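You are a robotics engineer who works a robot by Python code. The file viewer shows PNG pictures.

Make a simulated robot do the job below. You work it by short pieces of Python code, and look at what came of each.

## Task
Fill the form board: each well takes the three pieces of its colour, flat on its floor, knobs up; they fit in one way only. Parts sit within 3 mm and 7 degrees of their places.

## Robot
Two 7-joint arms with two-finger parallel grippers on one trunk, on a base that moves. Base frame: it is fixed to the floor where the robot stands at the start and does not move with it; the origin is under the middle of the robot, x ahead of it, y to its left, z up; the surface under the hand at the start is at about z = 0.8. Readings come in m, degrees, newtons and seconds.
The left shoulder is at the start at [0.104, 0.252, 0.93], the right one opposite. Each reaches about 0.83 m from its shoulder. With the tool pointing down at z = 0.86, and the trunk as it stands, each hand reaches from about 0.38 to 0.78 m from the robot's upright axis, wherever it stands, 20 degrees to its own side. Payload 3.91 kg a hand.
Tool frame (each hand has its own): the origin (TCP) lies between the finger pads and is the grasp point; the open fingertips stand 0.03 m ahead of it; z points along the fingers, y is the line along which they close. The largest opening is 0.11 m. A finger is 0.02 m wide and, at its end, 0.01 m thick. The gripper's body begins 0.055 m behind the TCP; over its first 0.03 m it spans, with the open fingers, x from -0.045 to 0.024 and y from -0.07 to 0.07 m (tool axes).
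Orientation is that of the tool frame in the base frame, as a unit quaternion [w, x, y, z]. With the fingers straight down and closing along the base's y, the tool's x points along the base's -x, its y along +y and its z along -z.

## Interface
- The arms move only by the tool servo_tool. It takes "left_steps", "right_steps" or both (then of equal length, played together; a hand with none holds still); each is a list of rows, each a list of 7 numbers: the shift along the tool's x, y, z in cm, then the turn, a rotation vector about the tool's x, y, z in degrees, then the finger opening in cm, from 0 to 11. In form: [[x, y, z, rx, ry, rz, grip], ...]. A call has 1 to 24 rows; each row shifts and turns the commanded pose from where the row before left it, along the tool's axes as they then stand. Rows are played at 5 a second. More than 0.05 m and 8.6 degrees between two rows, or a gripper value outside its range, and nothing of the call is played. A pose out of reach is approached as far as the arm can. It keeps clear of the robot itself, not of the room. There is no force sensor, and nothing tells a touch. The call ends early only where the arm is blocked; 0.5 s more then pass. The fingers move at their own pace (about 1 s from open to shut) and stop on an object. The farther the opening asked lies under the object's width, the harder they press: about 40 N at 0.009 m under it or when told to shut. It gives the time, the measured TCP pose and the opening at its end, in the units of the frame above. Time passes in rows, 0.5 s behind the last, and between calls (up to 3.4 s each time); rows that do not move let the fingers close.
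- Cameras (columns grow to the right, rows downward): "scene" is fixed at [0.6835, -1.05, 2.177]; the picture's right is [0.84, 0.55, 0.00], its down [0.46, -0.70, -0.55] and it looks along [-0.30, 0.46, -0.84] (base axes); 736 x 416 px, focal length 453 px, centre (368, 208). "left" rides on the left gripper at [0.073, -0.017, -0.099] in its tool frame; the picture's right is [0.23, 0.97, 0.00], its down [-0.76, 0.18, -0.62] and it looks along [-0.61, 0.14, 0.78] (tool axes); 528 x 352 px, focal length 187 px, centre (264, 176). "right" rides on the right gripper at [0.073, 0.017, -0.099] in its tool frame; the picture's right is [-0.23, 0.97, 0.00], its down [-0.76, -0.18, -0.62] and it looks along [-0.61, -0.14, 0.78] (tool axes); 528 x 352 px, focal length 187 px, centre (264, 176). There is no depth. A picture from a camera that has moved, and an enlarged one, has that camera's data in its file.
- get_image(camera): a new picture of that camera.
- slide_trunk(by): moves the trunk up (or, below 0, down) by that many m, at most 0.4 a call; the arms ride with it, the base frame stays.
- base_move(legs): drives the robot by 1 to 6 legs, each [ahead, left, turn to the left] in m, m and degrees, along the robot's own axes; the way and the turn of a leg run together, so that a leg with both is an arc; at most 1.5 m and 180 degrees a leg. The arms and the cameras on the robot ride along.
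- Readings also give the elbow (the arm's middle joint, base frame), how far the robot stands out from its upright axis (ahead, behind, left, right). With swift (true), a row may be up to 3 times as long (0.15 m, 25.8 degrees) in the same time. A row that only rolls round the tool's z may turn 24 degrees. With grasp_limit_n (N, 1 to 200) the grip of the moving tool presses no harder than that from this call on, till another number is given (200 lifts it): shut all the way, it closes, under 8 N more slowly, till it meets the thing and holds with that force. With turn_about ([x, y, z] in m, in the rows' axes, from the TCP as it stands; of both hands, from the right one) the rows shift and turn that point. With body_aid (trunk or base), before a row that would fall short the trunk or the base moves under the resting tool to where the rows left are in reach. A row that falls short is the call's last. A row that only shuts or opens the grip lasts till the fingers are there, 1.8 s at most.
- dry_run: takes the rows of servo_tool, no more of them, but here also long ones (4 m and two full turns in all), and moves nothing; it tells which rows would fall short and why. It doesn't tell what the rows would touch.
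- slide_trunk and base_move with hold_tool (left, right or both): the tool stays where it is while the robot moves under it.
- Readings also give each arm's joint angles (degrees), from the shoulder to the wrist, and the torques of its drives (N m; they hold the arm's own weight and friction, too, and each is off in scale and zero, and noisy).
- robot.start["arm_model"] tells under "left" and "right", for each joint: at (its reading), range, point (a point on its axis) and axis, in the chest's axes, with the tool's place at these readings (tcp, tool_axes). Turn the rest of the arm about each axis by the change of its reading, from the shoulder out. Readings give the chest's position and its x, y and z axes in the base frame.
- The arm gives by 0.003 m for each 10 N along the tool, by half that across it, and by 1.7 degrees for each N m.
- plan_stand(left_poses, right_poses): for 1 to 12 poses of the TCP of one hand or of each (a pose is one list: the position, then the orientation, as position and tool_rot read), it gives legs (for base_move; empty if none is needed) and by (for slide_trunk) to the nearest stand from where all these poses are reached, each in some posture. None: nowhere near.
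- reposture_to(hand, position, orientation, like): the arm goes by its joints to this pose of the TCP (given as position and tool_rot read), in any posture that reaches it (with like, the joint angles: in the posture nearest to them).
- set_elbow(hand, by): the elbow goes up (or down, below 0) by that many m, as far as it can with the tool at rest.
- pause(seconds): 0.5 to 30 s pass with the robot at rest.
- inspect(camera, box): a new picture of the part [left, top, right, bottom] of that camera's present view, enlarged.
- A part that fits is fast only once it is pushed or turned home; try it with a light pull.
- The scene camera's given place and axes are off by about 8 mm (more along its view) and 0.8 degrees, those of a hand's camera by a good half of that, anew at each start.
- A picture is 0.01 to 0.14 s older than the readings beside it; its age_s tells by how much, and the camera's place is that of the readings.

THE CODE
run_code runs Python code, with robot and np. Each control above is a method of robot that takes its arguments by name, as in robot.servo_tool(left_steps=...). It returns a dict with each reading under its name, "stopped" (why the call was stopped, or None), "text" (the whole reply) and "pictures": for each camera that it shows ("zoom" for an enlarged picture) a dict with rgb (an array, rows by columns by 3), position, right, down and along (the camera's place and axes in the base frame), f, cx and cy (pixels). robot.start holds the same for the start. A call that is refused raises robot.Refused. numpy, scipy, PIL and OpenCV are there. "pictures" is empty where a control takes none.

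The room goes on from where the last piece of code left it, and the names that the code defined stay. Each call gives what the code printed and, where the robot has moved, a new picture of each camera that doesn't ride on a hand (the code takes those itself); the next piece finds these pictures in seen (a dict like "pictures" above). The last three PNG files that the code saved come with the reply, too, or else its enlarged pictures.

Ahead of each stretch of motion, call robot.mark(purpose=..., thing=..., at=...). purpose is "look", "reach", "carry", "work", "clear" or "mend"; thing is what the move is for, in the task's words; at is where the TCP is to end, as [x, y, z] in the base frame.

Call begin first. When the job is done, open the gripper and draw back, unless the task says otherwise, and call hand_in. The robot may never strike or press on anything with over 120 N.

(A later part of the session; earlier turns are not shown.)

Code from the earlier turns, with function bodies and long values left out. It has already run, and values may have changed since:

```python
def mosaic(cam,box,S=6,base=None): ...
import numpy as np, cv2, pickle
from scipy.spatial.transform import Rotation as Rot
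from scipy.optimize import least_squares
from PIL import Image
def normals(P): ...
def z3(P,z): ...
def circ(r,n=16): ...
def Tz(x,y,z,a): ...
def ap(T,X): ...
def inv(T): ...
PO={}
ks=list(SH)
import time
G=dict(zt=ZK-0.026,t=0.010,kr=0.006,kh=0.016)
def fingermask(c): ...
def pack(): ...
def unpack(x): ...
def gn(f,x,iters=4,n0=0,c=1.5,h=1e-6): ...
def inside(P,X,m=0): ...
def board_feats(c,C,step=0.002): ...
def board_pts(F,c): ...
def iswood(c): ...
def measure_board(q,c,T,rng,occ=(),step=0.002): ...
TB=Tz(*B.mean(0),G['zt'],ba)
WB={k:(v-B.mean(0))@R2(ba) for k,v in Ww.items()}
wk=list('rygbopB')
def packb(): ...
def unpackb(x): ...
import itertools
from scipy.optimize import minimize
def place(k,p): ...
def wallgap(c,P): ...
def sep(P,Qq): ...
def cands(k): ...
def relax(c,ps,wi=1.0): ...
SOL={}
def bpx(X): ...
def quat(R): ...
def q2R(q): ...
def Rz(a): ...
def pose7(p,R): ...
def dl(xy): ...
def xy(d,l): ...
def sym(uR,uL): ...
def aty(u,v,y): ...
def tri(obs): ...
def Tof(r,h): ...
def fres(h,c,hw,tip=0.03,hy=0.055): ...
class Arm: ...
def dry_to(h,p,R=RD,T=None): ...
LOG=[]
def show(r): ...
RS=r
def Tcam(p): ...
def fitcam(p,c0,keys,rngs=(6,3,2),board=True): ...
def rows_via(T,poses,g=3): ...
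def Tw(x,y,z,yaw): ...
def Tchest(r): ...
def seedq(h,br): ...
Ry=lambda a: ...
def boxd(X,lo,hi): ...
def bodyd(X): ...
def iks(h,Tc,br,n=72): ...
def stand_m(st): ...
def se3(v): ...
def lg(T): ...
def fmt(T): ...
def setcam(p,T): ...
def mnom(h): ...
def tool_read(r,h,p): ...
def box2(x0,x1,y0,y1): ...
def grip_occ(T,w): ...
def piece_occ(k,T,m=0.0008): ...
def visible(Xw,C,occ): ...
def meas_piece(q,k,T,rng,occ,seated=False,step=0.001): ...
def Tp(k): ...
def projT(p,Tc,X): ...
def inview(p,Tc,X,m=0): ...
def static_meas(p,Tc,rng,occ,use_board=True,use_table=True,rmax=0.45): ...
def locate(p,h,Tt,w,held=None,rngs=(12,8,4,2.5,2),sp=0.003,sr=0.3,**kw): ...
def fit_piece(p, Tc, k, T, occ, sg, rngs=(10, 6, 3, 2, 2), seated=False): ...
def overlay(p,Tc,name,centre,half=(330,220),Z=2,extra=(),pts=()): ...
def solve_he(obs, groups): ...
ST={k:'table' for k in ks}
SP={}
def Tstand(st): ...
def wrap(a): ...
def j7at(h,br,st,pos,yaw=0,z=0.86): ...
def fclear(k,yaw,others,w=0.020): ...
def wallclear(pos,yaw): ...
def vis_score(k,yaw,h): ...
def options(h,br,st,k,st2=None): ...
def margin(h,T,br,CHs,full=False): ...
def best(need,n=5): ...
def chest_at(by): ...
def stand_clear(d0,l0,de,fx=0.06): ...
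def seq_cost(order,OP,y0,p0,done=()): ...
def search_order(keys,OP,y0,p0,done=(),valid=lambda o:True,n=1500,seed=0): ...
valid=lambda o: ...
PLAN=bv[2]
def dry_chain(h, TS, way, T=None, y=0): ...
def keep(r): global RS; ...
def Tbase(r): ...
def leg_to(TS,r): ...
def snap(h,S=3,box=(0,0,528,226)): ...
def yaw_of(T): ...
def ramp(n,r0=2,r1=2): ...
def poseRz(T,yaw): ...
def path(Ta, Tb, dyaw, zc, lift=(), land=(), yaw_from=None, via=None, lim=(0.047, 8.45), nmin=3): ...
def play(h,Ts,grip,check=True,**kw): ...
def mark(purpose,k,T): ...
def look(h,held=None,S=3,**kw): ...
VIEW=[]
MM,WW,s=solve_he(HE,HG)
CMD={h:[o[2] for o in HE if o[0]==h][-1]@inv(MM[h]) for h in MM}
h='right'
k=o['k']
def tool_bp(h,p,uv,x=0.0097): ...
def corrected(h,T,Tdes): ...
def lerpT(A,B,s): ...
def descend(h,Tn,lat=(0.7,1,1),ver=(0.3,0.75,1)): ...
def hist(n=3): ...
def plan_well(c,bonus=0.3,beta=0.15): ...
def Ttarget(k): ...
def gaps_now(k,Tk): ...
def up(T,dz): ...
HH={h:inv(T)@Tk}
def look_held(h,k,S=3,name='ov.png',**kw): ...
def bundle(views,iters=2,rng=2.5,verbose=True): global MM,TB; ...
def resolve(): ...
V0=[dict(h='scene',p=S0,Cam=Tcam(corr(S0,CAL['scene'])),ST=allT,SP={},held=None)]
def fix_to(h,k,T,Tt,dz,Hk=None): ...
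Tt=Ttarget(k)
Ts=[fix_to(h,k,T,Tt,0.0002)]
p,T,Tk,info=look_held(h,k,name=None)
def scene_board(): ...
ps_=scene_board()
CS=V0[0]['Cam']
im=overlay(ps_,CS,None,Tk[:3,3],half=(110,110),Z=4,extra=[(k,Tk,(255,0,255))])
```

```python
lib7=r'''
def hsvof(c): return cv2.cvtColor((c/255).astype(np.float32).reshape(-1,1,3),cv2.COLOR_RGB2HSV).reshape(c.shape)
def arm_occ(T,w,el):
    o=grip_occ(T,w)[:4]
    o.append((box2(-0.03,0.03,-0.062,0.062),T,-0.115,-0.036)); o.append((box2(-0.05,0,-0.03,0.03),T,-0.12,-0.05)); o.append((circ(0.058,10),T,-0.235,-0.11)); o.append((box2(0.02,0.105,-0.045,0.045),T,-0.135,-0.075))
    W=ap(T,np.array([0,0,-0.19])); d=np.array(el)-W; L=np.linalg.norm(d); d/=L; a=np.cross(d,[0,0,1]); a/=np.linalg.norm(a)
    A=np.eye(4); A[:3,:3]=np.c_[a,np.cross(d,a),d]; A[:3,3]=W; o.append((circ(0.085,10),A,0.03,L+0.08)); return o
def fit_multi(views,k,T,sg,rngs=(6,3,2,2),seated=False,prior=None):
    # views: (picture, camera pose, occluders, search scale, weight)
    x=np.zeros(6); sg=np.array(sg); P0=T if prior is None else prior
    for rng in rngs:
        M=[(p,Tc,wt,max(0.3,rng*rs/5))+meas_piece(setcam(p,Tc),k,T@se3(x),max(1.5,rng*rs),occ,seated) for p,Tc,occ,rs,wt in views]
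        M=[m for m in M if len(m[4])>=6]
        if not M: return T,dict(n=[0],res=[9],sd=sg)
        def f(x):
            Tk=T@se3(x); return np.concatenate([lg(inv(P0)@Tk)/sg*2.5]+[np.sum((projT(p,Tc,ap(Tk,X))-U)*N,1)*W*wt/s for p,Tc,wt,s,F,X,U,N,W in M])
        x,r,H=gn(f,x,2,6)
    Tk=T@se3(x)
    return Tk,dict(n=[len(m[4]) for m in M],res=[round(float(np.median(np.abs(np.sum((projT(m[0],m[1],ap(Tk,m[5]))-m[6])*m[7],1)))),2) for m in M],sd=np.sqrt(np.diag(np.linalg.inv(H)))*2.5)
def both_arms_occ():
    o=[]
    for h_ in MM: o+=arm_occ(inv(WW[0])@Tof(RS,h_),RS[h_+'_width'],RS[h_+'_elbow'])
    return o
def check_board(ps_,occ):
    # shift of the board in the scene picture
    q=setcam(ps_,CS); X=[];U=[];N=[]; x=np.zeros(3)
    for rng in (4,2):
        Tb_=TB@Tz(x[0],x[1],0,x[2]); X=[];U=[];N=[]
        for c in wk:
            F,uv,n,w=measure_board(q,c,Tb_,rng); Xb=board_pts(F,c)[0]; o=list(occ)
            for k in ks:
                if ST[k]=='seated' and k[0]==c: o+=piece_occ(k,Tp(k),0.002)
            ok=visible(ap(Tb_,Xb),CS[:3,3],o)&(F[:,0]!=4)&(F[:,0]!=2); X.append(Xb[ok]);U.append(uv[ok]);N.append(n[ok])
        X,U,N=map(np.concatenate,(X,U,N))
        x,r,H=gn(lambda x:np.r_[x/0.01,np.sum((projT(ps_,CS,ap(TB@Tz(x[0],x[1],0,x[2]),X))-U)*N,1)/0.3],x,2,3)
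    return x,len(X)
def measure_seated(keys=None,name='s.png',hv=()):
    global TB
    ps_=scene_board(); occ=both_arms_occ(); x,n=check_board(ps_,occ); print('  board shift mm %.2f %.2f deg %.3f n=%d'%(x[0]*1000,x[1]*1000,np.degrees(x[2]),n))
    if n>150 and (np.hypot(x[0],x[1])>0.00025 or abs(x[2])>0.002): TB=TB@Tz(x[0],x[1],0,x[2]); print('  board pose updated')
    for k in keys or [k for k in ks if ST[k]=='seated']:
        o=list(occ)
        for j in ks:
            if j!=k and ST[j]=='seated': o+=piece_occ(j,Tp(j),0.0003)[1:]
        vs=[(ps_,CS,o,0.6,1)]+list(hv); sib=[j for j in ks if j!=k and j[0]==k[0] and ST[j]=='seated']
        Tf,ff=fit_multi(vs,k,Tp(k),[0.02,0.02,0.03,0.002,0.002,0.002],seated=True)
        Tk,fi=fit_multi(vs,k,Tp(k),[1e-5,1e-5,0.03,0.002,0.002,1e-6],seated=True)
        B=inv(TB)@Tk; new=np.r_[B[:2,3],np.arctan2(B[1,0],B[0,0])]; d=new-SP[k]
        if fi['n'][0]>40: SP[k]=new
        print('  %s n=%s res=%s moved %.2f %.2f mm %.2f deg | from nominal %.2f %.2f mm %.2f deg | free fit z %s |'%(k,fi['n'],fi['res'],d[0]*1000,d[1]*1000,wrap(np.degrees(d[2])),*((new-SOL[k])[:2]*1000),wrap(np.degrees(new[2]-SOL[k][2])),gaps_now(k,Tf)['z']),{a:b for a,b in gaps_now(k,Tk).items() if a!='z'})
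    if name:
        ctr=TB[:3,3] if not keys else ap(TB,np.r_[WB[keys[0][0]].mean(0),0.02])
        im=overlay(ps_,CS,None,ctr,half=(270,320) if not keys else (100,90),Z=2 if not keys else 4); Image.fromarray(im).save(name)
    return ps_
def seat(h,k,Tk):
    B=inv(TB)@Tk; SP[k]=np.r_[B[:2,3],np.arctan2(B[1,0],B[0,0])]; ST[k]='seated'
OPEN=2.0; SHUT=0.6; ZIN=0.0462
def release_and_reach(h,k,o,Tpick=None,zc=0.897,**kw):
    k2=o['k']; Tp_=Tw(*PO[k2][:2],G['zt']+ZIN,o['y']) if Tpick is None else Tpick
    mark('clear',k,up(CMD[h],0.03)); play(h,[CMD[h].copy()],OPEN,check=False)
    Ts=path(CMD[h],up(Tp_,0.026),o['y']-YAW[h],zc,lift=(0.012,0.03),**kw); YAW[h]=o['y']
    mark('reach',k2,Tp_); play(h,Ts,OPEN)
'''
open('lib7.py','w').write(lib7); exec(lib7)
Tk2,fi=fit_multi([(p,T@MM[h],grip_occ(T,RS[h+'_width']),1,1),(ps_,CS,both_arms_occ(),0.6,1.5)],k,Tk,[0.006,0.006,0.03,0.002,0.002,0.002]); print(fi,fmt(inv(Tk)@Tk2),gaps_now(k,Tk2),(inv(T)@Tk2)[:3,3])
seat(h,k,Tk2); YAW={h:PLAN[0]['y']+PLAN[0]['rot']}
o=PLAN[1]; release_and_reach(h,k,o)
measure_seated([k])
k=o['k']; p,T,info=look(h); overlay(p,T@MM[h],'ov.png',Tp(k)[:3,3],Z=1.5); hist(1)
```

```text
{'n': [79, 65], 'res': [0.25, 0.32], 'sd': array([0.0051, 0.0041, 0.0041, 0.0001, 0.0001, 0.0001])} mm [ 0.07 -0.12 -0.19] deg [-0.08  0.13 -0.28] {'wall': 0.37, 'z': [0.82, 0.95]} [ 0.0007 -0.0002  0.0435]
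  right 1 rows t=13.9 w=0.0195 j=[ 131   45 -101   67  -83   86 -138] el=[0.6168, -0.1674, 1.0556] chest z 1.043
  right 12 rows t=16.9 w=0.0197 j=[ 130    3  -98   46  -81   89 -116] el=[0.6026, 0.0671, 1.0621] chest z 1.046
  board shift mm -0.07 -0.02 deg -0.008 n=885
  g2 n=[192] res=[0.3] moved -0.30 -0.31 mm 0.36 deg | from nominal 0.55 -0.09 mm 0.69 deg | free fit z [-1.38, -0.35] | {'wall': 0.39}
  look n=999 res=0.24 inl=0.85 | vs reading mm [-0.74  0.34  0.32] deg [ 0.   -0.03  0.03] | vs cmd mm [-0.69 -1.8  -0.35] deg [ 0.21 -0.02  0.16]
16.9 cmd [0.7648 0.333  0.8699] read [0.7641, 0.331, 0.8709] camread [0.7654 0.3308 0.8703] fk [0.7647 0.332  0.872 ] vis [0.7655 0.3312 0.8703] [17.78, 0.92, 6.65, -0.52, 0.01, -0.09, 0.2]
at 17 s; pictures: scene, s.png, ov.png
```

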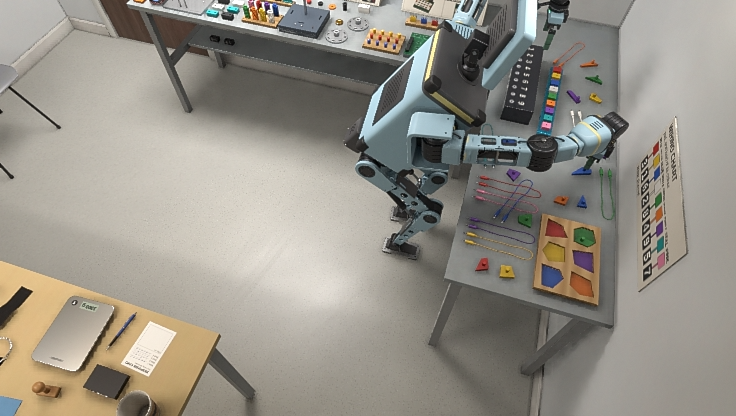

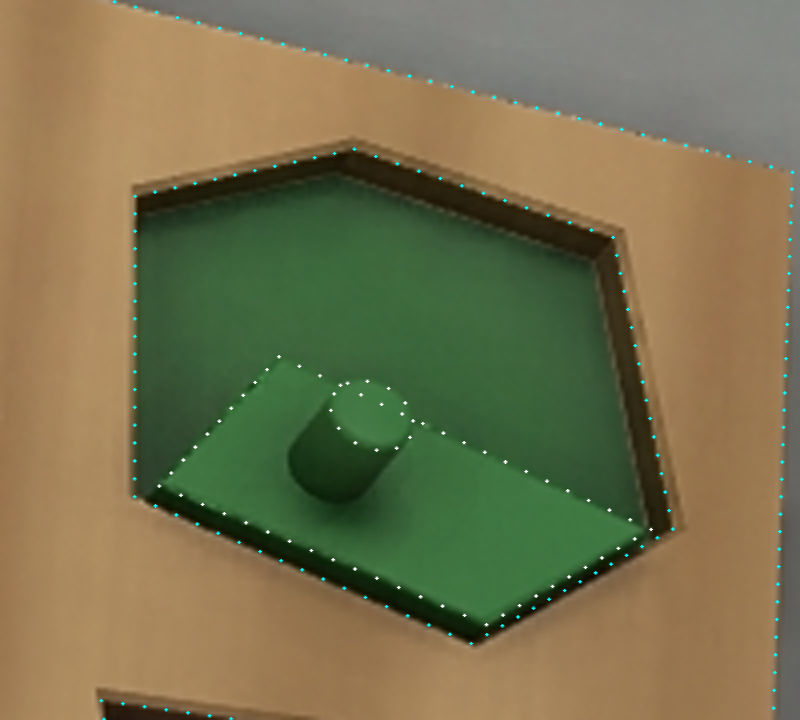

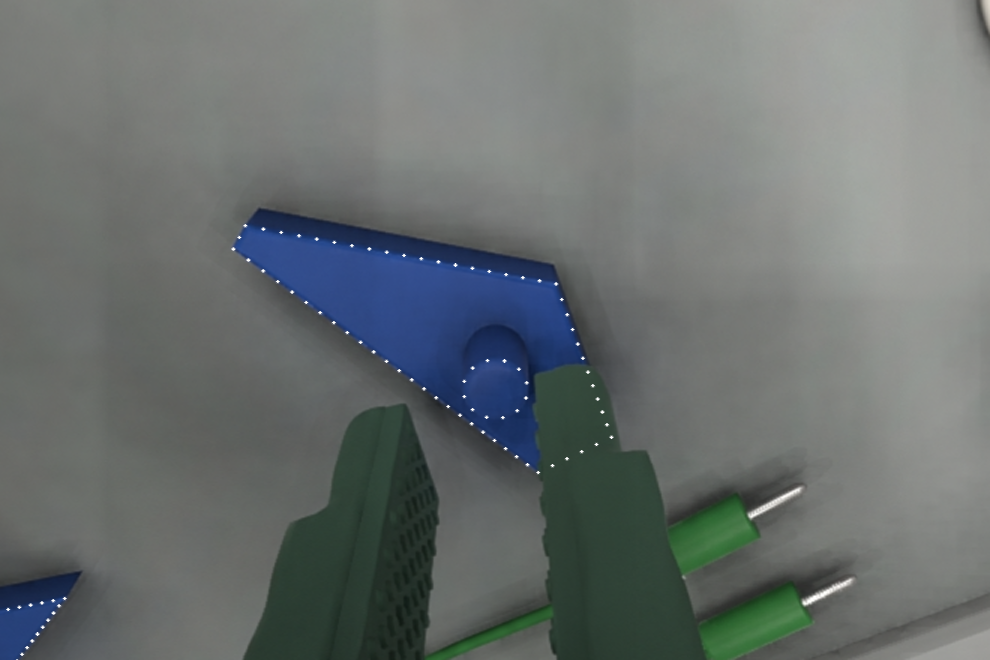

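```python
lib8=r'''
def rebase(h,n=10):
    vs=[v for v in VIEW if v['h']==h and v.get('free',True) and v.get('ep',0)==EP][-n:]
    if not vs: return
    c=np.mean([v['T'][:3,3] for v in vs],0); A=Tz(*c,0)
    s=least_squares(lambda x:np.concatenate([x[:3]/np.radians(0.5)]+[lg(inv(v['T'])@A@se3(x)@inv(A)@v['cmd'])/np.r_[[np.radians(0.15)]*3,[0.0005]*3] for v in vs]),np.zeros(6),x_scale=1e-3)
    Wc=A@se3(s.x)@inv(A); CMD[h]=Wc@CMD[h]
    for v in VIEW:
        if v['h']==h and v.get('ep',0)==EP: v['cmd']=Wc@v['cmd']
def errs(h,n=8):
    for v in [v for v in VIEW if v['h']==h][-n:]:
        print('   t=%.1f'%v['t'],'free' if v.get('free',True) else 'touch','actual-cmd mm',np.round((v['T'][:3,3]-v['cmd'][:3,3])*1000,2),'deg',np.degrees(Rot.from_matrix(v['T'][:3,:3]@v['cmd'][:3,:3].T).as_rotvec()).round(2))
def look(h,held=None,S=3,free=True,**kw):
    p=snap(h,S); Tr=tool_read(RS,h,p); Tg=inv(WW[0])@Tr; w=RS[h+'_width']
    kw=dict(dict(rngs=(8,4,2.5,2),sp=0.0006,sr=0.08),**kw)
    T,info=locate(p,h,Tg,w,held=held,**kw)
    print('  look n=%d res=%.2f inl=%.2f | vs reading %s'%(info['n'],info['res'],info.get('inl',0),fmt(inv(Tg)@T)))
    VIEW.append(dict(h=h,p=p,T=T,Cam=T@MM[h],Tr=Tr,w=w,held=held,ST=dict(ST),SP={k:v.copy() for k,v in SP.items()},cmd=CMD[h].copy(),n=info['n'],t=RS['time_s'],free=free,ep=EP,q=RS[h+'_joint angles'],tq=RS[h+'_joint torques']))
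    return p,T,info
def grasp(h,k,Tdes=None,name='ov.png'):
    v=VIEW[-1]; T=v['T']; p=v['p']
    Tk,fi=fit_piece(p,T@MM[h],k,Tp(k),grip_occ(T,v['w']),[1e-4,1e-4,0.05,0.003,0.003,0.0003]); print('  piece vs model',fmt(inv(Tp(k))@Tk),'res %.2f'%fi['res'],fi['n'])
    assert fi['res']<0.6 and np.linalg.norm(Tk[:3,3]-Tp(k)[:3,3])<0.003
    Tdes=Tw(*Tp(k)[:2,3],G['zt']+ZIN,YAW[h]) if Tdes is None else Tdes
    Ts=descend(h,corrected(h,T,Tdes)); play(h,Ts+[Ts[-1]],[OPEN]*3+[SHUT])
    ST[k]='held'; H0=inv(Tdes)@Tp(k)
    p,T,info=look(h,held=(k,H0),free=False); print('  at grasp',fmt(inv(Tdes)@T),RS[h+'_joint torques'][:3],v['tq'][:3])
    Tk,fi=fit_piece(p,T@MM[h],k,Tp(k),grip_occ(T,RS[h+'_width']),[0.004,0.004,0.05,0.003,0.003,0.0002]); HH[h]=inv(T)@Tk; VIEW[-1]['held']=(k,HH[h].copy()); VIEW[-1]['ontable']=True
    print('  gripped: moved',fmt(inv(Tp(k))@Tk),'res %.2f'%fi['res'],fi['n'],'in hand',HH[h][:3,3]*1000)
    if name: overlay(p,T@MM[h],name,Tk[:3,3],Z=1.5,extra=[(k,Tk,(255,0,255))])
    assert 0.009<RS[h+'_width']<0.013
def carry(h,k,rot,dz=0.018,zc=0.90,lift=(0.012,0.032),**kw):
    Tt=Ttarget(k); Tb=up(Tt,dz)@inv(HH[h]); YAW[h]+=rot
    Ts=path(CMD[h],Tb,rot,zc,lift=lift,land=(0.010,),yaw_from=1,**kw)
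    mark('carry',k,Tt@inv(HH[h])); play(h,Ts,SHUT); return Tt
def look_held(h,k,S=3,name='ov.png',free=True,**kw):
    p,T,info=look(h,held=(k,HH[h]),S=S,free=free,**kw)
    # in the hand it may turn about the knob; its depth is kept from the grasp
    Tk,fi=fit_piece(p,T@MM[h],k,T@HH[h],grip_occ(T,RS[h+'_width']),[0.004,0.004,0.03,0.001,0.001,0.0001],rngs=(6,3,2,2))
    print('  in hand change',fmt(inv(HH[h])@inv(T)@Tk),'n',fi['n'],'res %.2f inl %.2f'%(fi['res'],fi['inl']),'gaps',gaps_now(k,Tk),'tq',RS[h+'_joint torques'][:4])
    HH[h]=inv(T)@Tk; VIEW[-1]['held']=(k,HH[h].copy())
    if name: overlay(p,T@MM[h],name,Tk[:3,3],half=(400,280),Z=1.6,extra=[(k,Tk,(255,0,255))])
    return p,T,Tk,info
'''
open('lib8.py','w').write(lib8); exec(lib8)
EP=0
for i in (1,4,5): VIEW[i]['free']=False
VIEW[-1]['tq']=RS['right_joint torques']
rebase(h); errs(h)
grasp(h,k)
```

```text
t=6.2 free actual-cmd mm [-0.32  1.29 -0.18] deg [0.16 0.08 0.36]
   t=7.9 touch actual-cmd mm [0.27 1.21 1.32] deg [ 0.13 -0.18  0.05]
   t=10.7 free actual-cmd mm [ 0.2  -0.76 -0.15] deg [ 0.08  0.11 -0.  ]
   t=11.5 free actual-cmd mm [ 0.17 -0.23  0.31] deg [ 0.03  0.07 -0.07]
   t=12.4 touch actual-cmd mm [1.1  0.36 1.21] deg [0.12 0.02 0.32]
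   t=12.9 touch actual-cmd mm [1.64 0.77 2.01] deg [ 0.2  -0.11  0.21]
   t=16.9 free actual-cmd mm [-0.06 -0.3   0.03] deg [-0.22 -0.19 -0.03]
  piece vs model mm [-0.1  -0.02  0.19] deg [-0.    0.    0.02] res 0.15 210
  right 4 rows t=18.4 w=0.0110 j=[ 127    3  -98   47  -82   86 -116] el=[0.6083, 0.0693, 1.05] chest z 1.046
Traceback (most recent call last):
  File "code46", line 51, in <module>
    grasp(h,k)
    ~~~~~^^^^^
KeyError: 'b2'
at 18 s; pictures: scene
```

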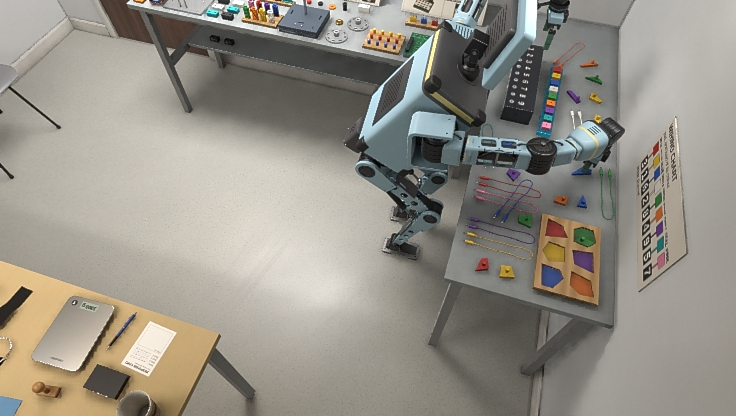

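```python
def Tp(k):
    if ST[k]!='seated': return Tz(*PO[k][:2],G['zt'],PO[k][2])
    return TB@Tz(*SP[k][:2],G['hf'],SP[k][2])
v=VIEW[-1]; Tdes=Tw(*Tp(k)[:2,3],G['zt']+ZIN,YAW[h]); H0=inv(Tdes)@Tp(k)
p,T,info=look(h,held=(k,H0),free=False); print('  at grasp',fmt(inv(Tdes)@T),RS[h+'_joint torques'][:3],v['tq'][:3])
Tk,fi=fit_piece(p,T@MM[h],k,Tp(k),grip_occ(T,RS[h+'_width']),[0.004,0.004,0.05,0.003,0.003,0.0002]); HH[h]=inv(T)@Tk; VIEW[-1]['held']=(k,HH[h].copy()); VIEW[-1]['ontable']=True
print('  gripped: moved',fmt(inv(Tp(k))@Tk),'res %.2f'%fi['res'],fi['n'],'in hand',HH[h][:3,3]*1000); errs(h,2)
Tf,fi=fit_piece(p,T@MM[h],k,Tk,grip_occ(T,RS[h+'_width']),[0.004,0.004,0.05,0.003,0.003,0.003]); print('free z',fmt(inv(Tk)@Tf))
overlay(p,T@MM[h],'ov.png',Tk[:3,3],Z=1.5,extra=[(k,Tk,(255,0,255))]);
```

```text
look n=571 res=0.26 inl=0.84 | vs reading mm [ 0.25 -0.69  0.43] deg [ 0.01 -0.01 -0.04]
  at grasp mm [ 0.59 -0.19  1.23] deg [-0.35  0.28 -0.29] [17.69, 0.82, 6.45] [17.78, 0.92, 6.65]
  gripped: moved mm [ 0.06 -0.39  0.03] deg [0.02 0.12 0.15] res 0.14 152 in hand [-0.8617 -0.4722 44.9342]
   t=16.9 free actual-cmd mm [-0.06 -0.3   0.03] deg [-0.22 -0.19 -0.03]
   t=18.4 touch actual-cmd mm [-0.64 -0.49 -1.21] deg [0.13 0.09 0.25]
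free z mm [-0.02  0.04  0.07] deg [ 0.02  0.06 -0.  ]
at 18 s; pictures: ov.png
```

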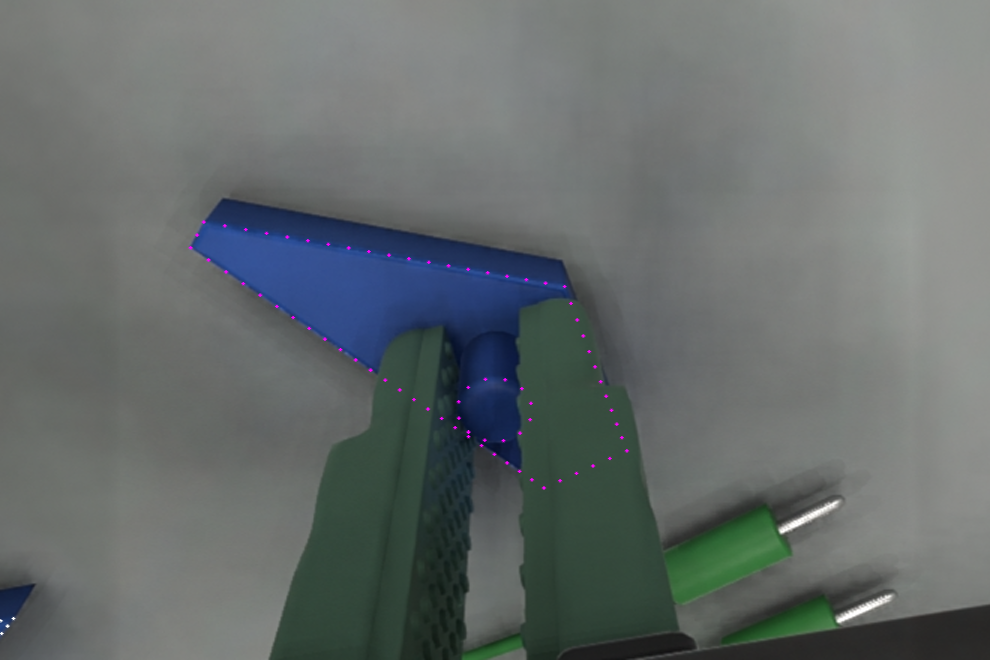

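```python
Tt=carry(h,k,o['rot'])
p,T,Tk,info=look_held(h,k); fix_to(h,k,T,Tt,0); rebase(h); errs(h,3)
```

```text
plan b2 wall {'b1': 0.71, 'b2': 0.6, 'b3': 0.71} between {'b2b1': 1.07, 'b1b3': 1.01, 'b2b3': 1.05}
  right 24 rows t=23.6 w=0.0110 j=[ 138   69 -106   72  -85   89   18] el=[0.5412, -0.2898, 1.0666] chest z 1.048
  look n=747 res=0.23 inl=0.85 | vs reading mm [ 1.79  0.21 -0.96] deg [-0.11  0.15  0.08]
  in hand change mm [-0.17  0.05  0.02] deg [0.06 0.19 0.42] n 149 res 0.35 inl 0.79 gaps {'wall': -2.64, 'z': [17.23, 17.65]} tq [10.34, -2.0, 8.85, -0.75]
  off target mm [ 3.01 -1.09 17.47] yaw 0.28 tilt [0.15 0.48]
   t=16.9 free actual-cmd mm [-0.2  -0.05  0.05] deg [-0.25 -0.14 -0.12]
   t=18.4 touch actual-cmd mm [-0.8  -0.26 -1.18] deg [0.1  0.13 0.17]
   t=23.6 free actual-cmd mm [ 1.68 -0.86 -0.36] deg [-0.09 -0.26 -0.22]
at 24 s; pictures: scene, ov.png
```

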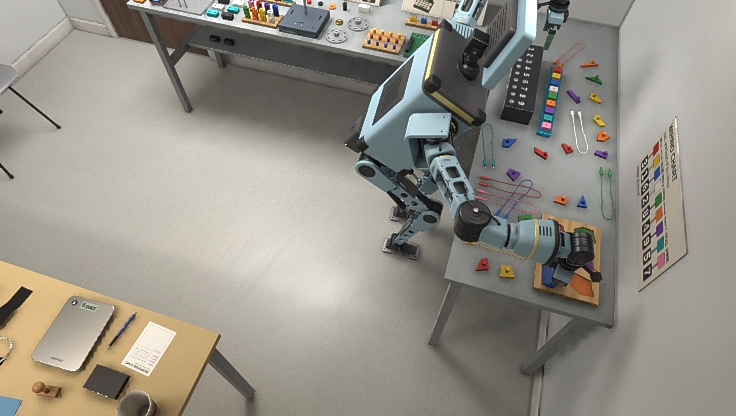

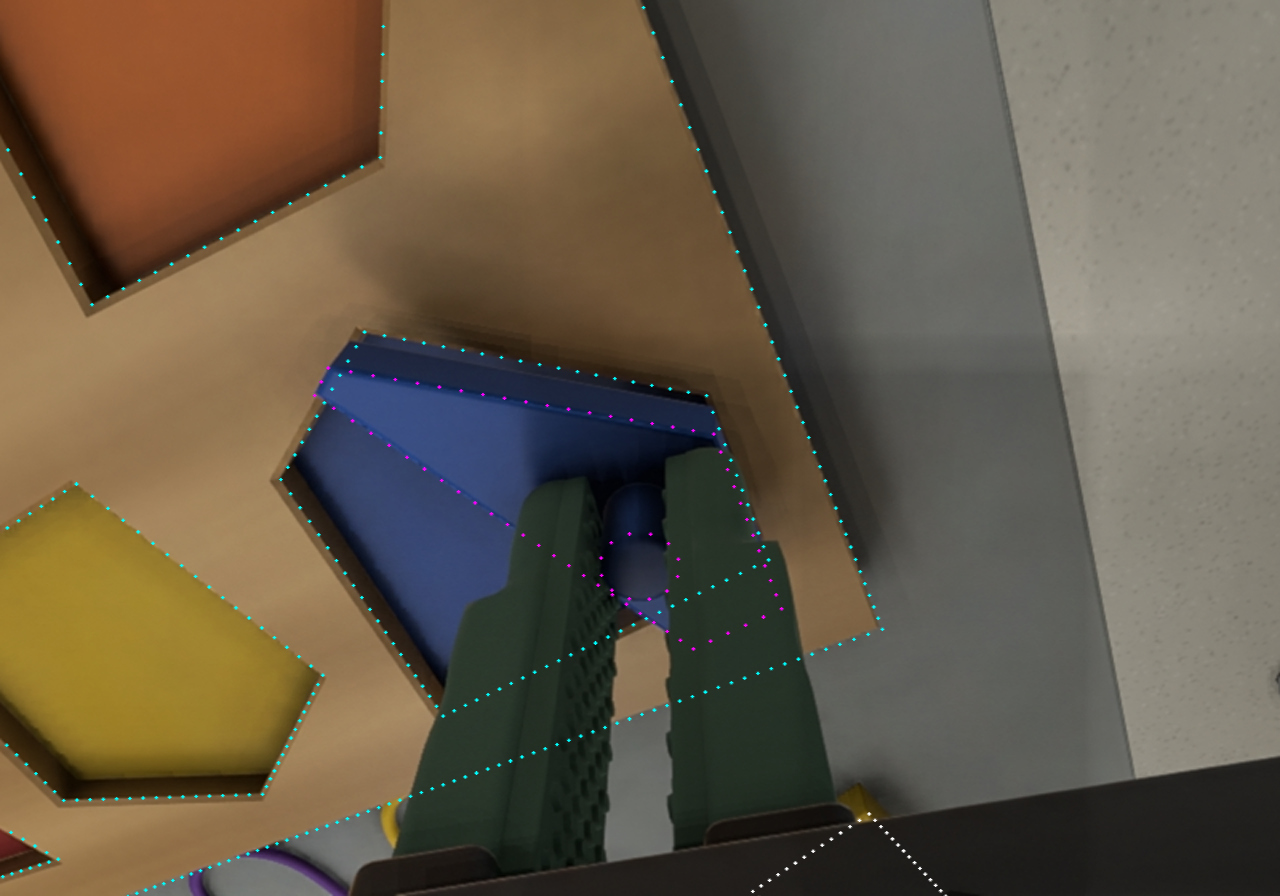

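```python
src=open('lib6.py').read()
src=src.replace("GK=['zt','t','kr','kh','hb','hf','ch','cz']","GK=['zt','t','kr','kh','hb','hf','ch','cz','hs']")
src=src.replace("[0.01]+[0.001]*7)","[0.01]+[0.001]*8); add('F',FP,0.003); seatv={}; ontab={}")
src=src.replace("add(('C',i),np.zeros(6),0.02); p=v['p']; Tc=v['Cam']; q=setcam(p,Tc); occ=[]; cn=('C',i); hand=v['h']!='scene'",
 "hand=v['h']!='scene'; cn=('C',i if hand else 0)\n            if cn not in idx: add(cn,np.zeros(6),0.02)\n            p=v['p']; Tc=v['Cam']; q=setcam(p,Tc); occ=list(v.get('occ',[]))")
src=src.replace("so.append((k,TB@Tz(*v['SP'][k][:2],G['hf'],v['SP'][k][2])))","so.append((k,TB@Tz(*v['SP'][k][:2],G['hs'],v['SP'][k][2])))")
src=src.replace("if v['ST'][k]=='table' and k!=v.get('skip')","if v['ST'][k]=='table' and (hand or i==0) and k!=v.get('skip')")
src=src.replace("""            for c in wk:
                if not inview""","""                wp=lambda c,a,v=v,Hc=Hc:v['Cam']@se3(c)@Hc@se3(a)
                if v.get('ontable'):
                    ontab[k]=(('H',i),Hc)
                    blocks.append((lambda c,g,a,wp=wp:np.r_[(wp(c,a)[2,3]-g[0])/0.00007,wp(c,a)[:2,2]/0.003],[cn,'G',('H',i)],0))
                elif k in ontab:
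                    blocks.append((lambda a,b,A=ontab[k][1],B=Hc:lg(inv(A@se3(a))@B@se3(b))/[0.004,0.004,0.03,0.0003,0.0003,0.00007],[ontab[k][0],('H',i)],0))
            for k,Tk in so:
                if not inview(p,Tc,Tk[:3,3],30)[0] or (v['held'] and v['held'][0][0]==k[0] and not v.get('free',True)): continue
                key=('Q',k,sum(v['ST'][k[0]+j]=='seated' for j in '123'))
                if key not in idx: add(key,v['SP'][k],[0.001,0.001,0.02])
                seatv.setdefault(key,[]).append(v); po=x[idx[key][0]:idx[key][0]+3]; Tk=TB@Tz(po[0],po[1],G['hs'],po[2]); o=list(o2)
                for j,Tj in so:
                    if j!=k: o+=piece_occ(j,Tj,0.0003)[1:]
                pblock(k,meas_piece(q,k,Tk,min(rng,2),o,seated=True,step=0.0015),lambda c,g,po:TB@Tz(po[0],po[1],g[8]+g[0]-G['zt'],po[2]),[key])
            for c in wk:
                if not inview""")
src=src.replace("lambda m,h=h,s_=s_:(projT(FZ[h,s_],MN[h]@se3(m),np.array([[0.00967,s_*0.055,0.03],[-0.00967,s_*0.055,0.03]]))","lambda m,f,h=h,s_=s_:(projT(FZ[h,s_],MN[h]@se3(m),np.array([[f[0],s_*f[1],f[2]],[-f[0],s_*f[1],f[2]]]))").replace(".ravel()/0.5,['M'+h],0))",".ravel()/1.0,['M'+h,'F'],0))\n        blocks.append((lambda m,f:np.r_[((MN['right']@se3(m))[2,3]+0.0916)/2e-5,(f[1]-0.0558)/0.0006],['Mright','F'],0))")
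src=src.replace("        Mold=dict(MM)","""        Mold=dict(MM); FP[:]=x[idx['F']]
        for key,vs in seatv.items():
            for v in vs: v['SP'][key[1]]=x[idx[key]].copy()
            if key[2]==sum(ST[key[1][0]+j]=='seated' for j in '123') and any(v['h']=='scene' for v in vs): SP[key[1]]=x[idx[key]].copy()""")
src=src.replace("v['Cam']=v['Cam']@se3(x[idx['C',i]])","v['Cam']=v['Cam']@se3(x[idx['C',i if v['h']!='scene' else 0]])").replace("global TB,MM","global TB,MM,CS").replace("    if verbose:\n        for h in MM","    CS=views[0]['Cam']\n    if verbose:\n        print('fingers',FP*1000)\n        for h in MM")
open('lib6b.py','w').write(src); exec(src)
FP=np.array([0.0098,0.0558,0.032]); G['hs']=G['hf']
SV=[]
def add_scene_view(ps_=None):
    SV.append(dict(h='scene',p=ps_ if ps_ is not None else scene_board(),Cam=CS.copy(),ST=dict(ST),SP={k:v.copy() for k,v in SP.items()},held=None,occ=both_arms_occ()))
add_scene_view()
VIEW[1]['held']=('g2',VIEW[2]['held'][1].copy()); VIEW[1]['ontable']=True
t0=time.time(); bundle(V0+VIEW+SV,3); print(time.time()-t0); resolve()
for v in VIEW: print(v['t'],fmt(inv(v['Tr'])@WW[0]@v['T']),(v['held'][1][:3,3]*1000,gaps_now(v['held'][0],v['T']@v['held'][1])['z']) if v['held'] else '')
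rebase(h); errs(h,10)
```

```text
BA 20905 med 0.116 {'zt': 797.45, 't': 10.74, 'kr': 5.77, 'kh': 15.55, 'hb': 18.72, 'hf': 10.99, 'ch': 0.71, 'cz': 1.0, 'hs': 11.45} max dS 0.35 dB 0.35
BA 21053 med 0.116 {'zt': 797.52, 't': 10.74, 'kr': 5.77, 'kh': 15.55, 'hb': 18.73, 'hf': 11.02, 'ch': 0.72, 'cz': 0.99, 'hs': 11.65} max dS 0.06 dB 0.21
BA 21064 med 0.116 {'zt': 797.57, 't': 10.74, 'kr': 5.78, 'kh': 15.54, 'hb': 18.73, 'hf': 11.02, 'ch': 0.72, 'cz': 0.98, 'hs': 11.76} max dS 0.04 dB 0.18
fingers [ 9.7051 55.2358 30.6502]
left [ 0.0811 -0.0193 -0.1013] mm [-0.73 -4.86 -7.07] deg [0.   0.12 0.18]
right [ 0.0676  0.0187 -0.0916] mm [ 3.19 -0.53  8.78] deg [0.35 0.14 0.3 ]
W mm [-1.79 -1.2  -0.27] deg [-0.08 -0.06  0.12]
5.85208797454834
play {'r': 0.89, 'y': 0.65, 'g': 0.68, 'b': 0.65, 'o': 0.58, 'p': 0.73}
6.2 mm [-0.56  0.41 -1.34] deg [-0.11 -0.14 -0.07] 
7.9 mm [-0.33 -0.05  0.64] deg [0.03 0.01 0.01] (array([ 0.9494, -0.1423, 43.6673]), [-11.03, -10.99])
10.7 mm [-0.79 -0.22 -0.26] deg [ 0.   -0.02  0.06] (array([ 1.015 , -0.1793, 43.6681]), [17.14, 17.23])
11.5 mm [-0.23  0.28 -0.22] deg [ 0.06  0.02 -0.03] (array([ 1.0156, -0.2082, 43.6675]), [10.38, 10.48])
12.4 mm [ 0.57 -0.81 -0.24] deg [-0.04 -0.01 -0.  ] (array([ 1.0218, -0.2235, 43.6646]), [0.75, 0.9])
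12.9 mm [ 0.35 -1.06  0.05] deg [-0.03 -0.02  0.01] (array([ 0.933 , -0.0983, 43.6656]), [0.67, 0.97])
16.9 mm [-0.66  0.38  0.36] deg [ 0.01 -0.01  0.02] 
18.4 mm [ 0.34 -0.57  0.51] deg [ 0.04  0.   -0.05] (array([-0.6157, -0.3286, 45.0286]), [-11.07, -10.98])
23.6 mm [ 1.26  0.03 -0.8 ] deg [-0.08  0.13  0.07] (array([-0.4871, -0.2739, 45.0275]), [17.34, 17.65])
   t=6.2 free actual-cmd mm [-0.6   1.64  0.03] deg [0.11 0.1  0.29]
   t=7.9 touch actual-cmd mm [-0.03  1.53  1.55] deg [ 0.09 -0.13 -0.01]
   t=10.7 free actual-cmd mm [-0.23 -0.6  -0.13] deg [ 0.03  0.14 -0.08]
   t=11.5 free actual-cmd mm [-0.27 -0.08  0.34] deg [-0.01  0.1  -0.14]
   t=12.4 touch actual-cmd mm [0.65 0.52 1.23] deg [0.07 0.06 0.25]
   t=12.9 touch actual-cmd mm [1.19 0.94 2.04] deg [ 0.16 -0.07  0.13]
   t=16.9 free actual-cmd mm [-0.21 -0.14  0.11] deg [-0.26 -0.13 -0.09]
   t=18.4 touch actual-cmd mm [-0.83 -0.26 -1.17] deg [0.07 0.14 0.19]
   t=23.6 free actual-cmd mm [ 1.31 -0.83 -0.36] deg [-0.06 -0.24 -0.2 ]
at 24 s; pictures: 284_zoom.png, 285_zoom.png
```

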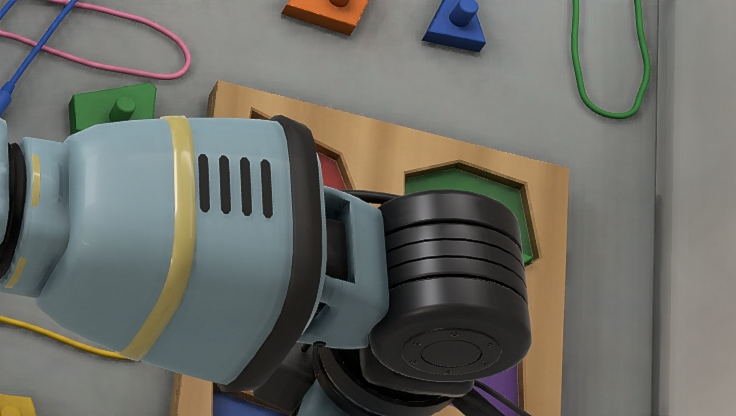

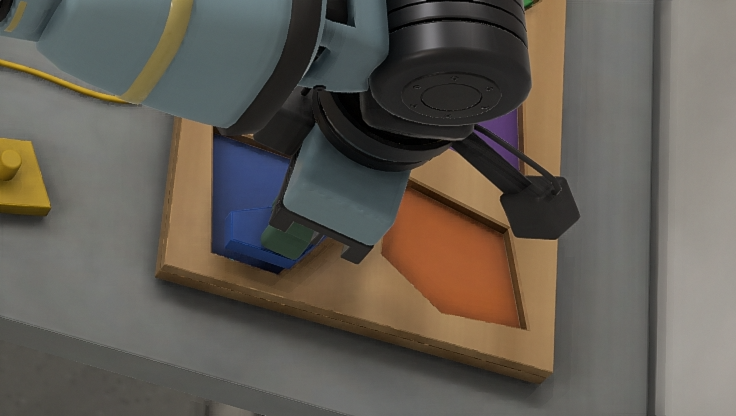

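```python
G['hs']=0.0118
for fn in ('lib5.py',):
    exec(open(fn).read().replace("G['hf']","G['hs']"))
def Tp(k):
    if ST[k]!='seated': return Tz(*PO[k][:2],G['zt'],PO[k][2])
    return TB@Tz(*SP[k][:2],G['hs'],SP[k][2])
T=VIEW[-1]['T']; HH[h]=VIEW[-1]['held'][1]; Tt=Ttarget(k)
def lower(h,k,Tt,dz,lat=(0.7,1),ver=(0.5,1),name=None,free=True):
    T=VIEW[-1]['T']; Ts=descend(h,fix_to(h,k,T,Tt,dz),lat=lat,ver=ver); play(h,Ts,SHUT)
    p,T,Tk,info=look_held(h,k,name=name or 'ov.png',free=free); fix_to(h,k,T,Tt,0); errs(h,1); return p,T,Tk
p,T,Tk=lower(h,k,Tt,0.0088)
```

```text
plan b2 wall {'b1': 0.66, 'b2': 0.61, 'b3': 0.67} between {'b2b1': 1.05, 'b1b3': 0.98, 'b2b3': 1.06}
  off target mm [ 3.07 -1.16 16.75] yaw 0.31 tilt [0.18 0.41]
  right 2 rows t=24.3 w=0.0110 j=[ 137   70 -106   74  -85   88   19] el=[0.5421, -0.2941, 1.0631] chest z 1.048
  look n=626 res=0.18 inl=0.90 | vs reading mm [ 0.88  0.07 -0.03] deg [-0.13  0.13  0.08]
  in hand change mm [-0.05  0.03  0.01] deg [ 0.07  0.15 -0.05] n 150 res 0.35 inl 0.82 gaps {'wall': 0.18, 'z': [8.97, 9.45]} tq [10.68, -2.04, 9.16, -0.37]
  off target mm [0.39 0.29 9.27] yaw 0.36 tilt [0.27 0.62]
   t=24.3 free actual-cmd mm [ 1.59 -0.51  0.1 ] deg [-0.08 -0.3   0.22]
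at 24 s; pictures: scene, ov.png
```

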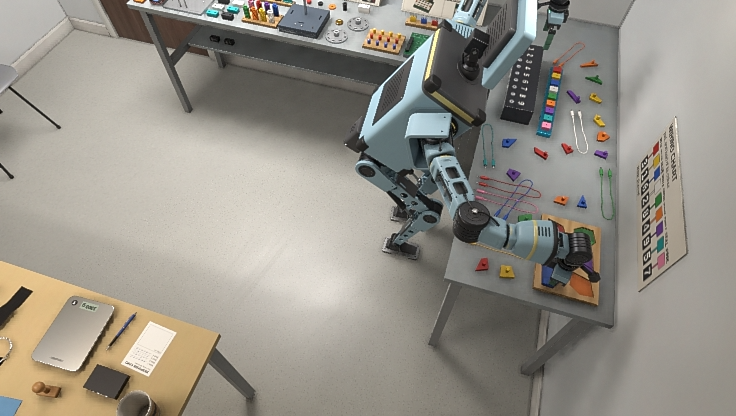

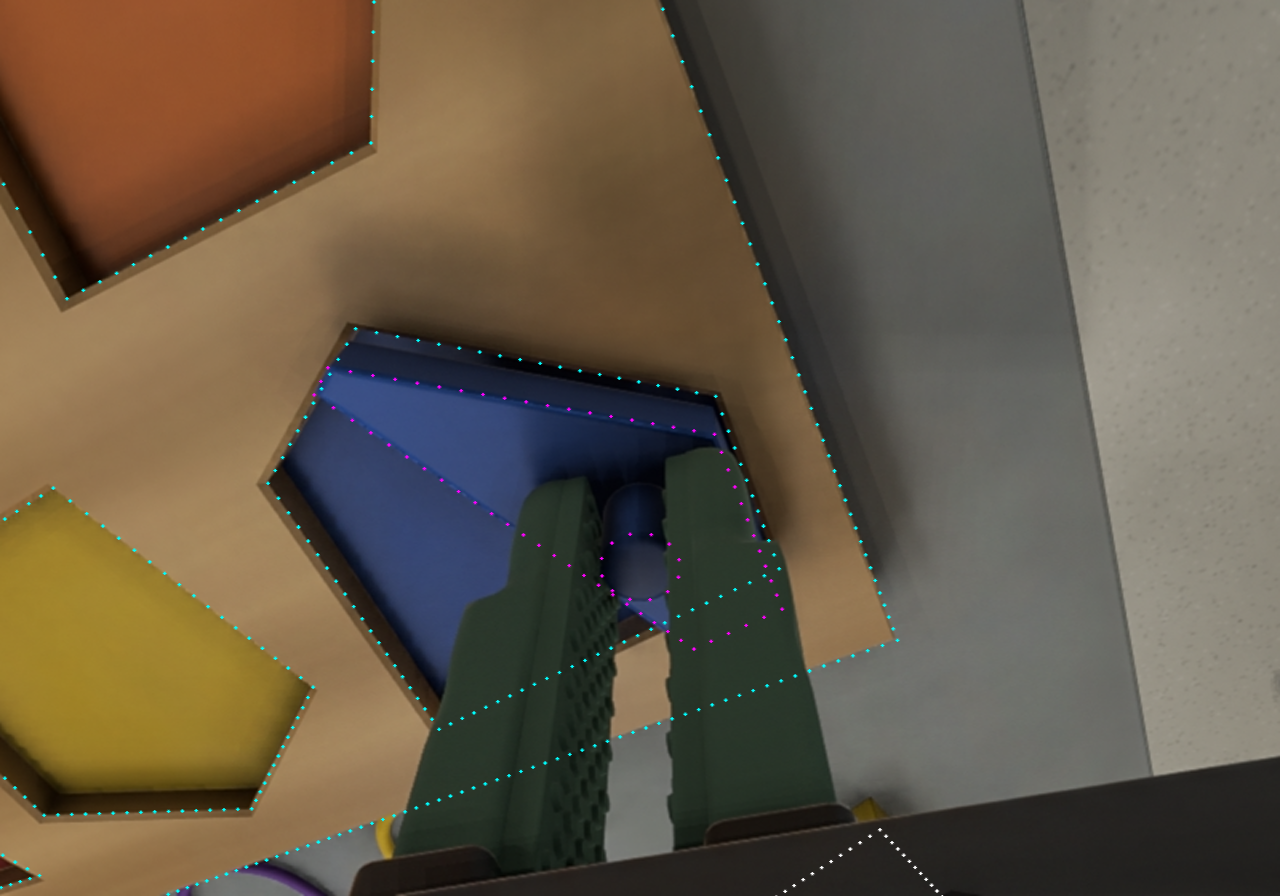

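```python
def H_grasp(k): return [v for v in VIEW if v.get('ontable') and v['held'][0]==k][-1]['held'][1]
def look_held(h,k,S=3,name='ov.png',free=True,**kw):
    p,T,info=look(h,held=(k,HH[h]),S=S,free=free,**kw); H0=H_grasp(k)
    Tk,fi=fit_piece(p,T@MM[h],k,T@H0,grip_occ(T,RS[h+'_width']),[0.001,0.001,0.03,0.001,0.001,0.0001] if free else [0.01,0.01,0.03,0.001,0.001,0.0002],rngs=(6,3,2,2))
    d=lg(inv(H0)@inv(T)@Tk); sl=abs(np.degrees(d[2]))>0.45 or np.hypot(d[3],d[4])>0.0003 or np.degrees(np.hypot(d[0],d[1]))>0.8
    if not sl: d=d*0.4; Tk=T@H0@se3(d)
    print('  in hand vs grasp',fmt(se3(d)),'SLIP' if sl else '','n',fi['n'],'res %.2f inl %.2f'%(fi['res'],fi['inl']),'gaps',gaps_now(k,Tk),'tq',RS[h+'_joint torques'][:4])
    HH[h]=inv(T)@Tk; VIEW[-1]['held']=(k,HH[h].copy())
    if name: overlay(p,T@MM[h],name,Tk[:3,3],half=(330,230),Z=1.7,extra=[(k,Tk,(255,0,255))])
    return p,T,Tk,info
HH[h]=VIEW[-2]['held'][1]
p,T,Tk=lower(h,k,Tt,0.0003,lat=(0.8,1,1),ver=(0.25,0.7,1),free=False)
```

```text
off target mm [0.33 0.31 9.26] yaw 0.41 tilt [0.2  0.46]
  right 3 rows t=25.2 w=0.0110 j=[ 136   70 -106   74  -86   87   20] el=[0.5412, -0.2979, 1.0571] chest z 1.048
  look n=573 res=0.16 inl=0.90 | vs reading mm [ 0.58  0.1  -0.19] deg [-0.13  0.08  0.12]
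  in hand vs grasp mm [0.01 0.04 0.01] deg [-0.01 -0.07 -0.02]  n 96 res 0.30 inl 0.88 gaps {'wall': 0.03, 'z': [-0.12, 0.11]} tq [10.04, -1.55, 8.81, -0.3]
  off target mm [-0.75  0.57  0.02] yaw -0.54 tilt [0.15 0.29]
   t=25.2 touch actual-cmd mm [ 0.96  0.05 -0.19] deg [-0.08 -0.33  0.12]
at 25 s; pictures: scene, ov.png
```

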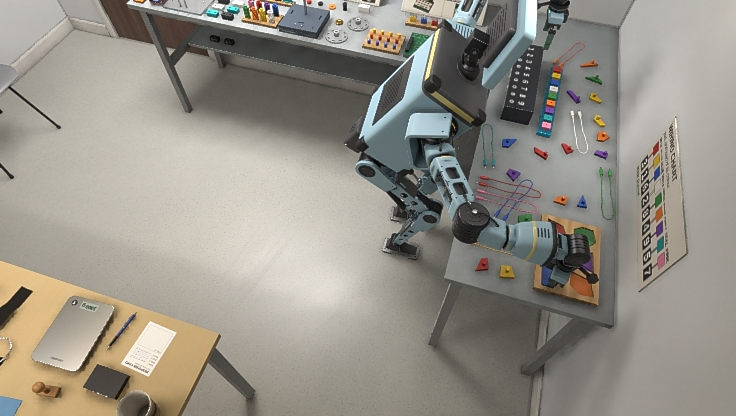

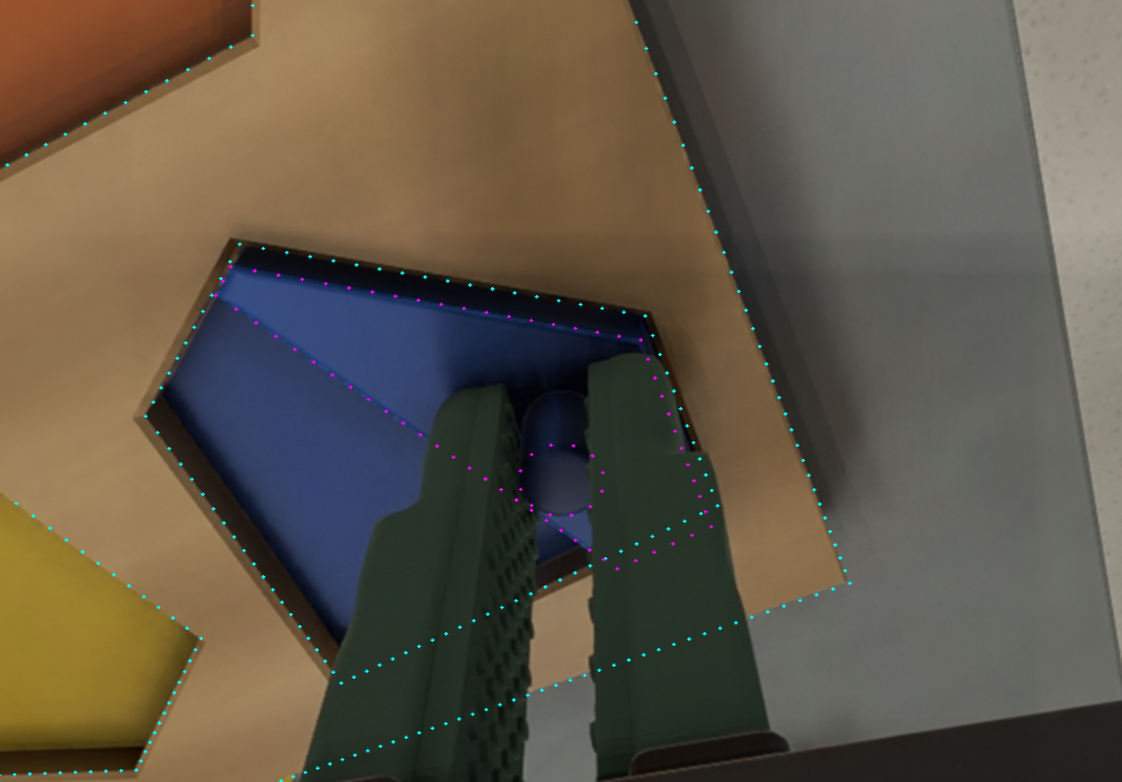

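```python
lib9=r'''
def plan_snug(k,g0=0.1):
    c=k[0]; kk=[c+i for i in '123']; free=[j for j in kk if ST[j]!='seated']; sc_=np.array([1000,1000,30.])
    base={j:(SP[j] if ST[j]=='seated' else SOL[j]) for j in kk}; Ps={j:place(j,SOL[j]) for j in kk}; ax=[]
    for a,b in itertools.combinations(kk,2):
        if a in free or b in free:
            ax.append(max([((Ps[j]@normals(Ps[i]).T-np.sum(normals(Ps[i])*Ps[i],1)).min(0)[e],i,j,e,np.linalg.norm(Ps[i][e]-Ps[i][(e+1)%len(Ps[i])])) for i,j in ((a,b),(b,a)) for e in range(len(Ps[i]))],key=lambda t:t[0]+0.02*t[4])[1:4])
    def gaps(x):
        po=dict(base); po.update({j:base[j]+v/sc_ for j,v in zip(free,x.reshape(-1,3))}); Q_={j:place(j,po[j]) for j in kk}
        hard=[wallgap(c,Q_[k]).ravel()*1000]; soft=[wallgap(c,Q_[j]).ravel()*1000 for j in free if j!=k]
        for i,j,e in ax:
            g=(Q_[j]-Q_[i][e])@normals(Q_[i])[e]*1000
            (hard if k in (i,j) and (i not in free or j not in free) else soft).append(g)
        return po,np.concatenate(hard),np.concatenate(soft)
    def f(x):
        v=-gaps(x)[2]/0.2; m=v.max(); return 0.2*(m+np.log(np.exp(v-m).sum()))+0.002*x@x
    x=minimize(f,np.zeros(3*len(free)),method='SLSQP',constraints=dict(type='ineq',fun=lambda x:gaps(x)[1]-g0)).x; po,a,b=gaps(x)
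    print('  snug',k,'from nominal',np.round((po[k]-SOL[k])[:2]*1000,2),'%.2f deg'%wrap(np.degrees(po[k][2]-SOL[k][2])),'room left %.2f'%b.min())
    return TB@Tz(*po[k][:2],G['hs'],po[k][2])
def room_if(k,Tk):
    s0=ST[k]; seat(None,k,Tk)
    out=plan_well(k[0],bonus=0)[1:] if any(ST[k[0]+j]!='seated' for j in '123') else None
    ST[k]=s0; SP.pop(k); return out
'''
open('lib9.py','w').write(lib9); exec(lib9)
print('as it lies',room_if(k,Tk))
Tsn=plan_snug(k)
p,T,Tk=lower(h,k,Tsn,0.0002,lat=(0.6,1),ver=(1,1),free=False); print(room_if(k,Tk))
```

```text
as it lies ({'b1': 0.5, 'b3': 0.61}, {'b2b1': 0.49, 'b1b3': 0.59, 'b2b3': 0.61})
  snug b2 from nominal [ 0.3  -0.65] -0.51 deg room left 0.89
  off target mm [-1.16  1.04  0.02] yaw -0.33 tilt [0.15 0.29]
  right 2 rows t=25.9 w=0.0110 j=[ 136   70 -106   73  -85   87   19] el=[0.5438, -0.2946, 1.0627] chest z 1.048
  look n=580 res=0.17 inl=0.91 | vs reading mm [ 1.1  -0.21  0.32] deg [-0.13  0.1   0.14]
  in hand vs grasp mm [0.01 0.   0.01] deg [-0.04 -0.11 -0.02]  n 95 res 0.27 inl 0.93 gaps {'wall': 0.11, 'z': [-0.13, 0.03]} tq [10.27, -2.46, 8.93, -0.51]
  off target mm [ 0.01  0.67 -0.04] yaw -0.23 tilt [0.07 0.19]
   t=25.9 touch actual-cmd mm [ 1.02  0.65 -0.43] deg [-0.03 -0.26 -0.11]
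({'b1': 0.85, 'b3': 0.81}, {'b2b1': 0.97, 'b1b3': 0.84, 'b2b3': 0.86})
at 26 s; pictures: scene, ov.png
```

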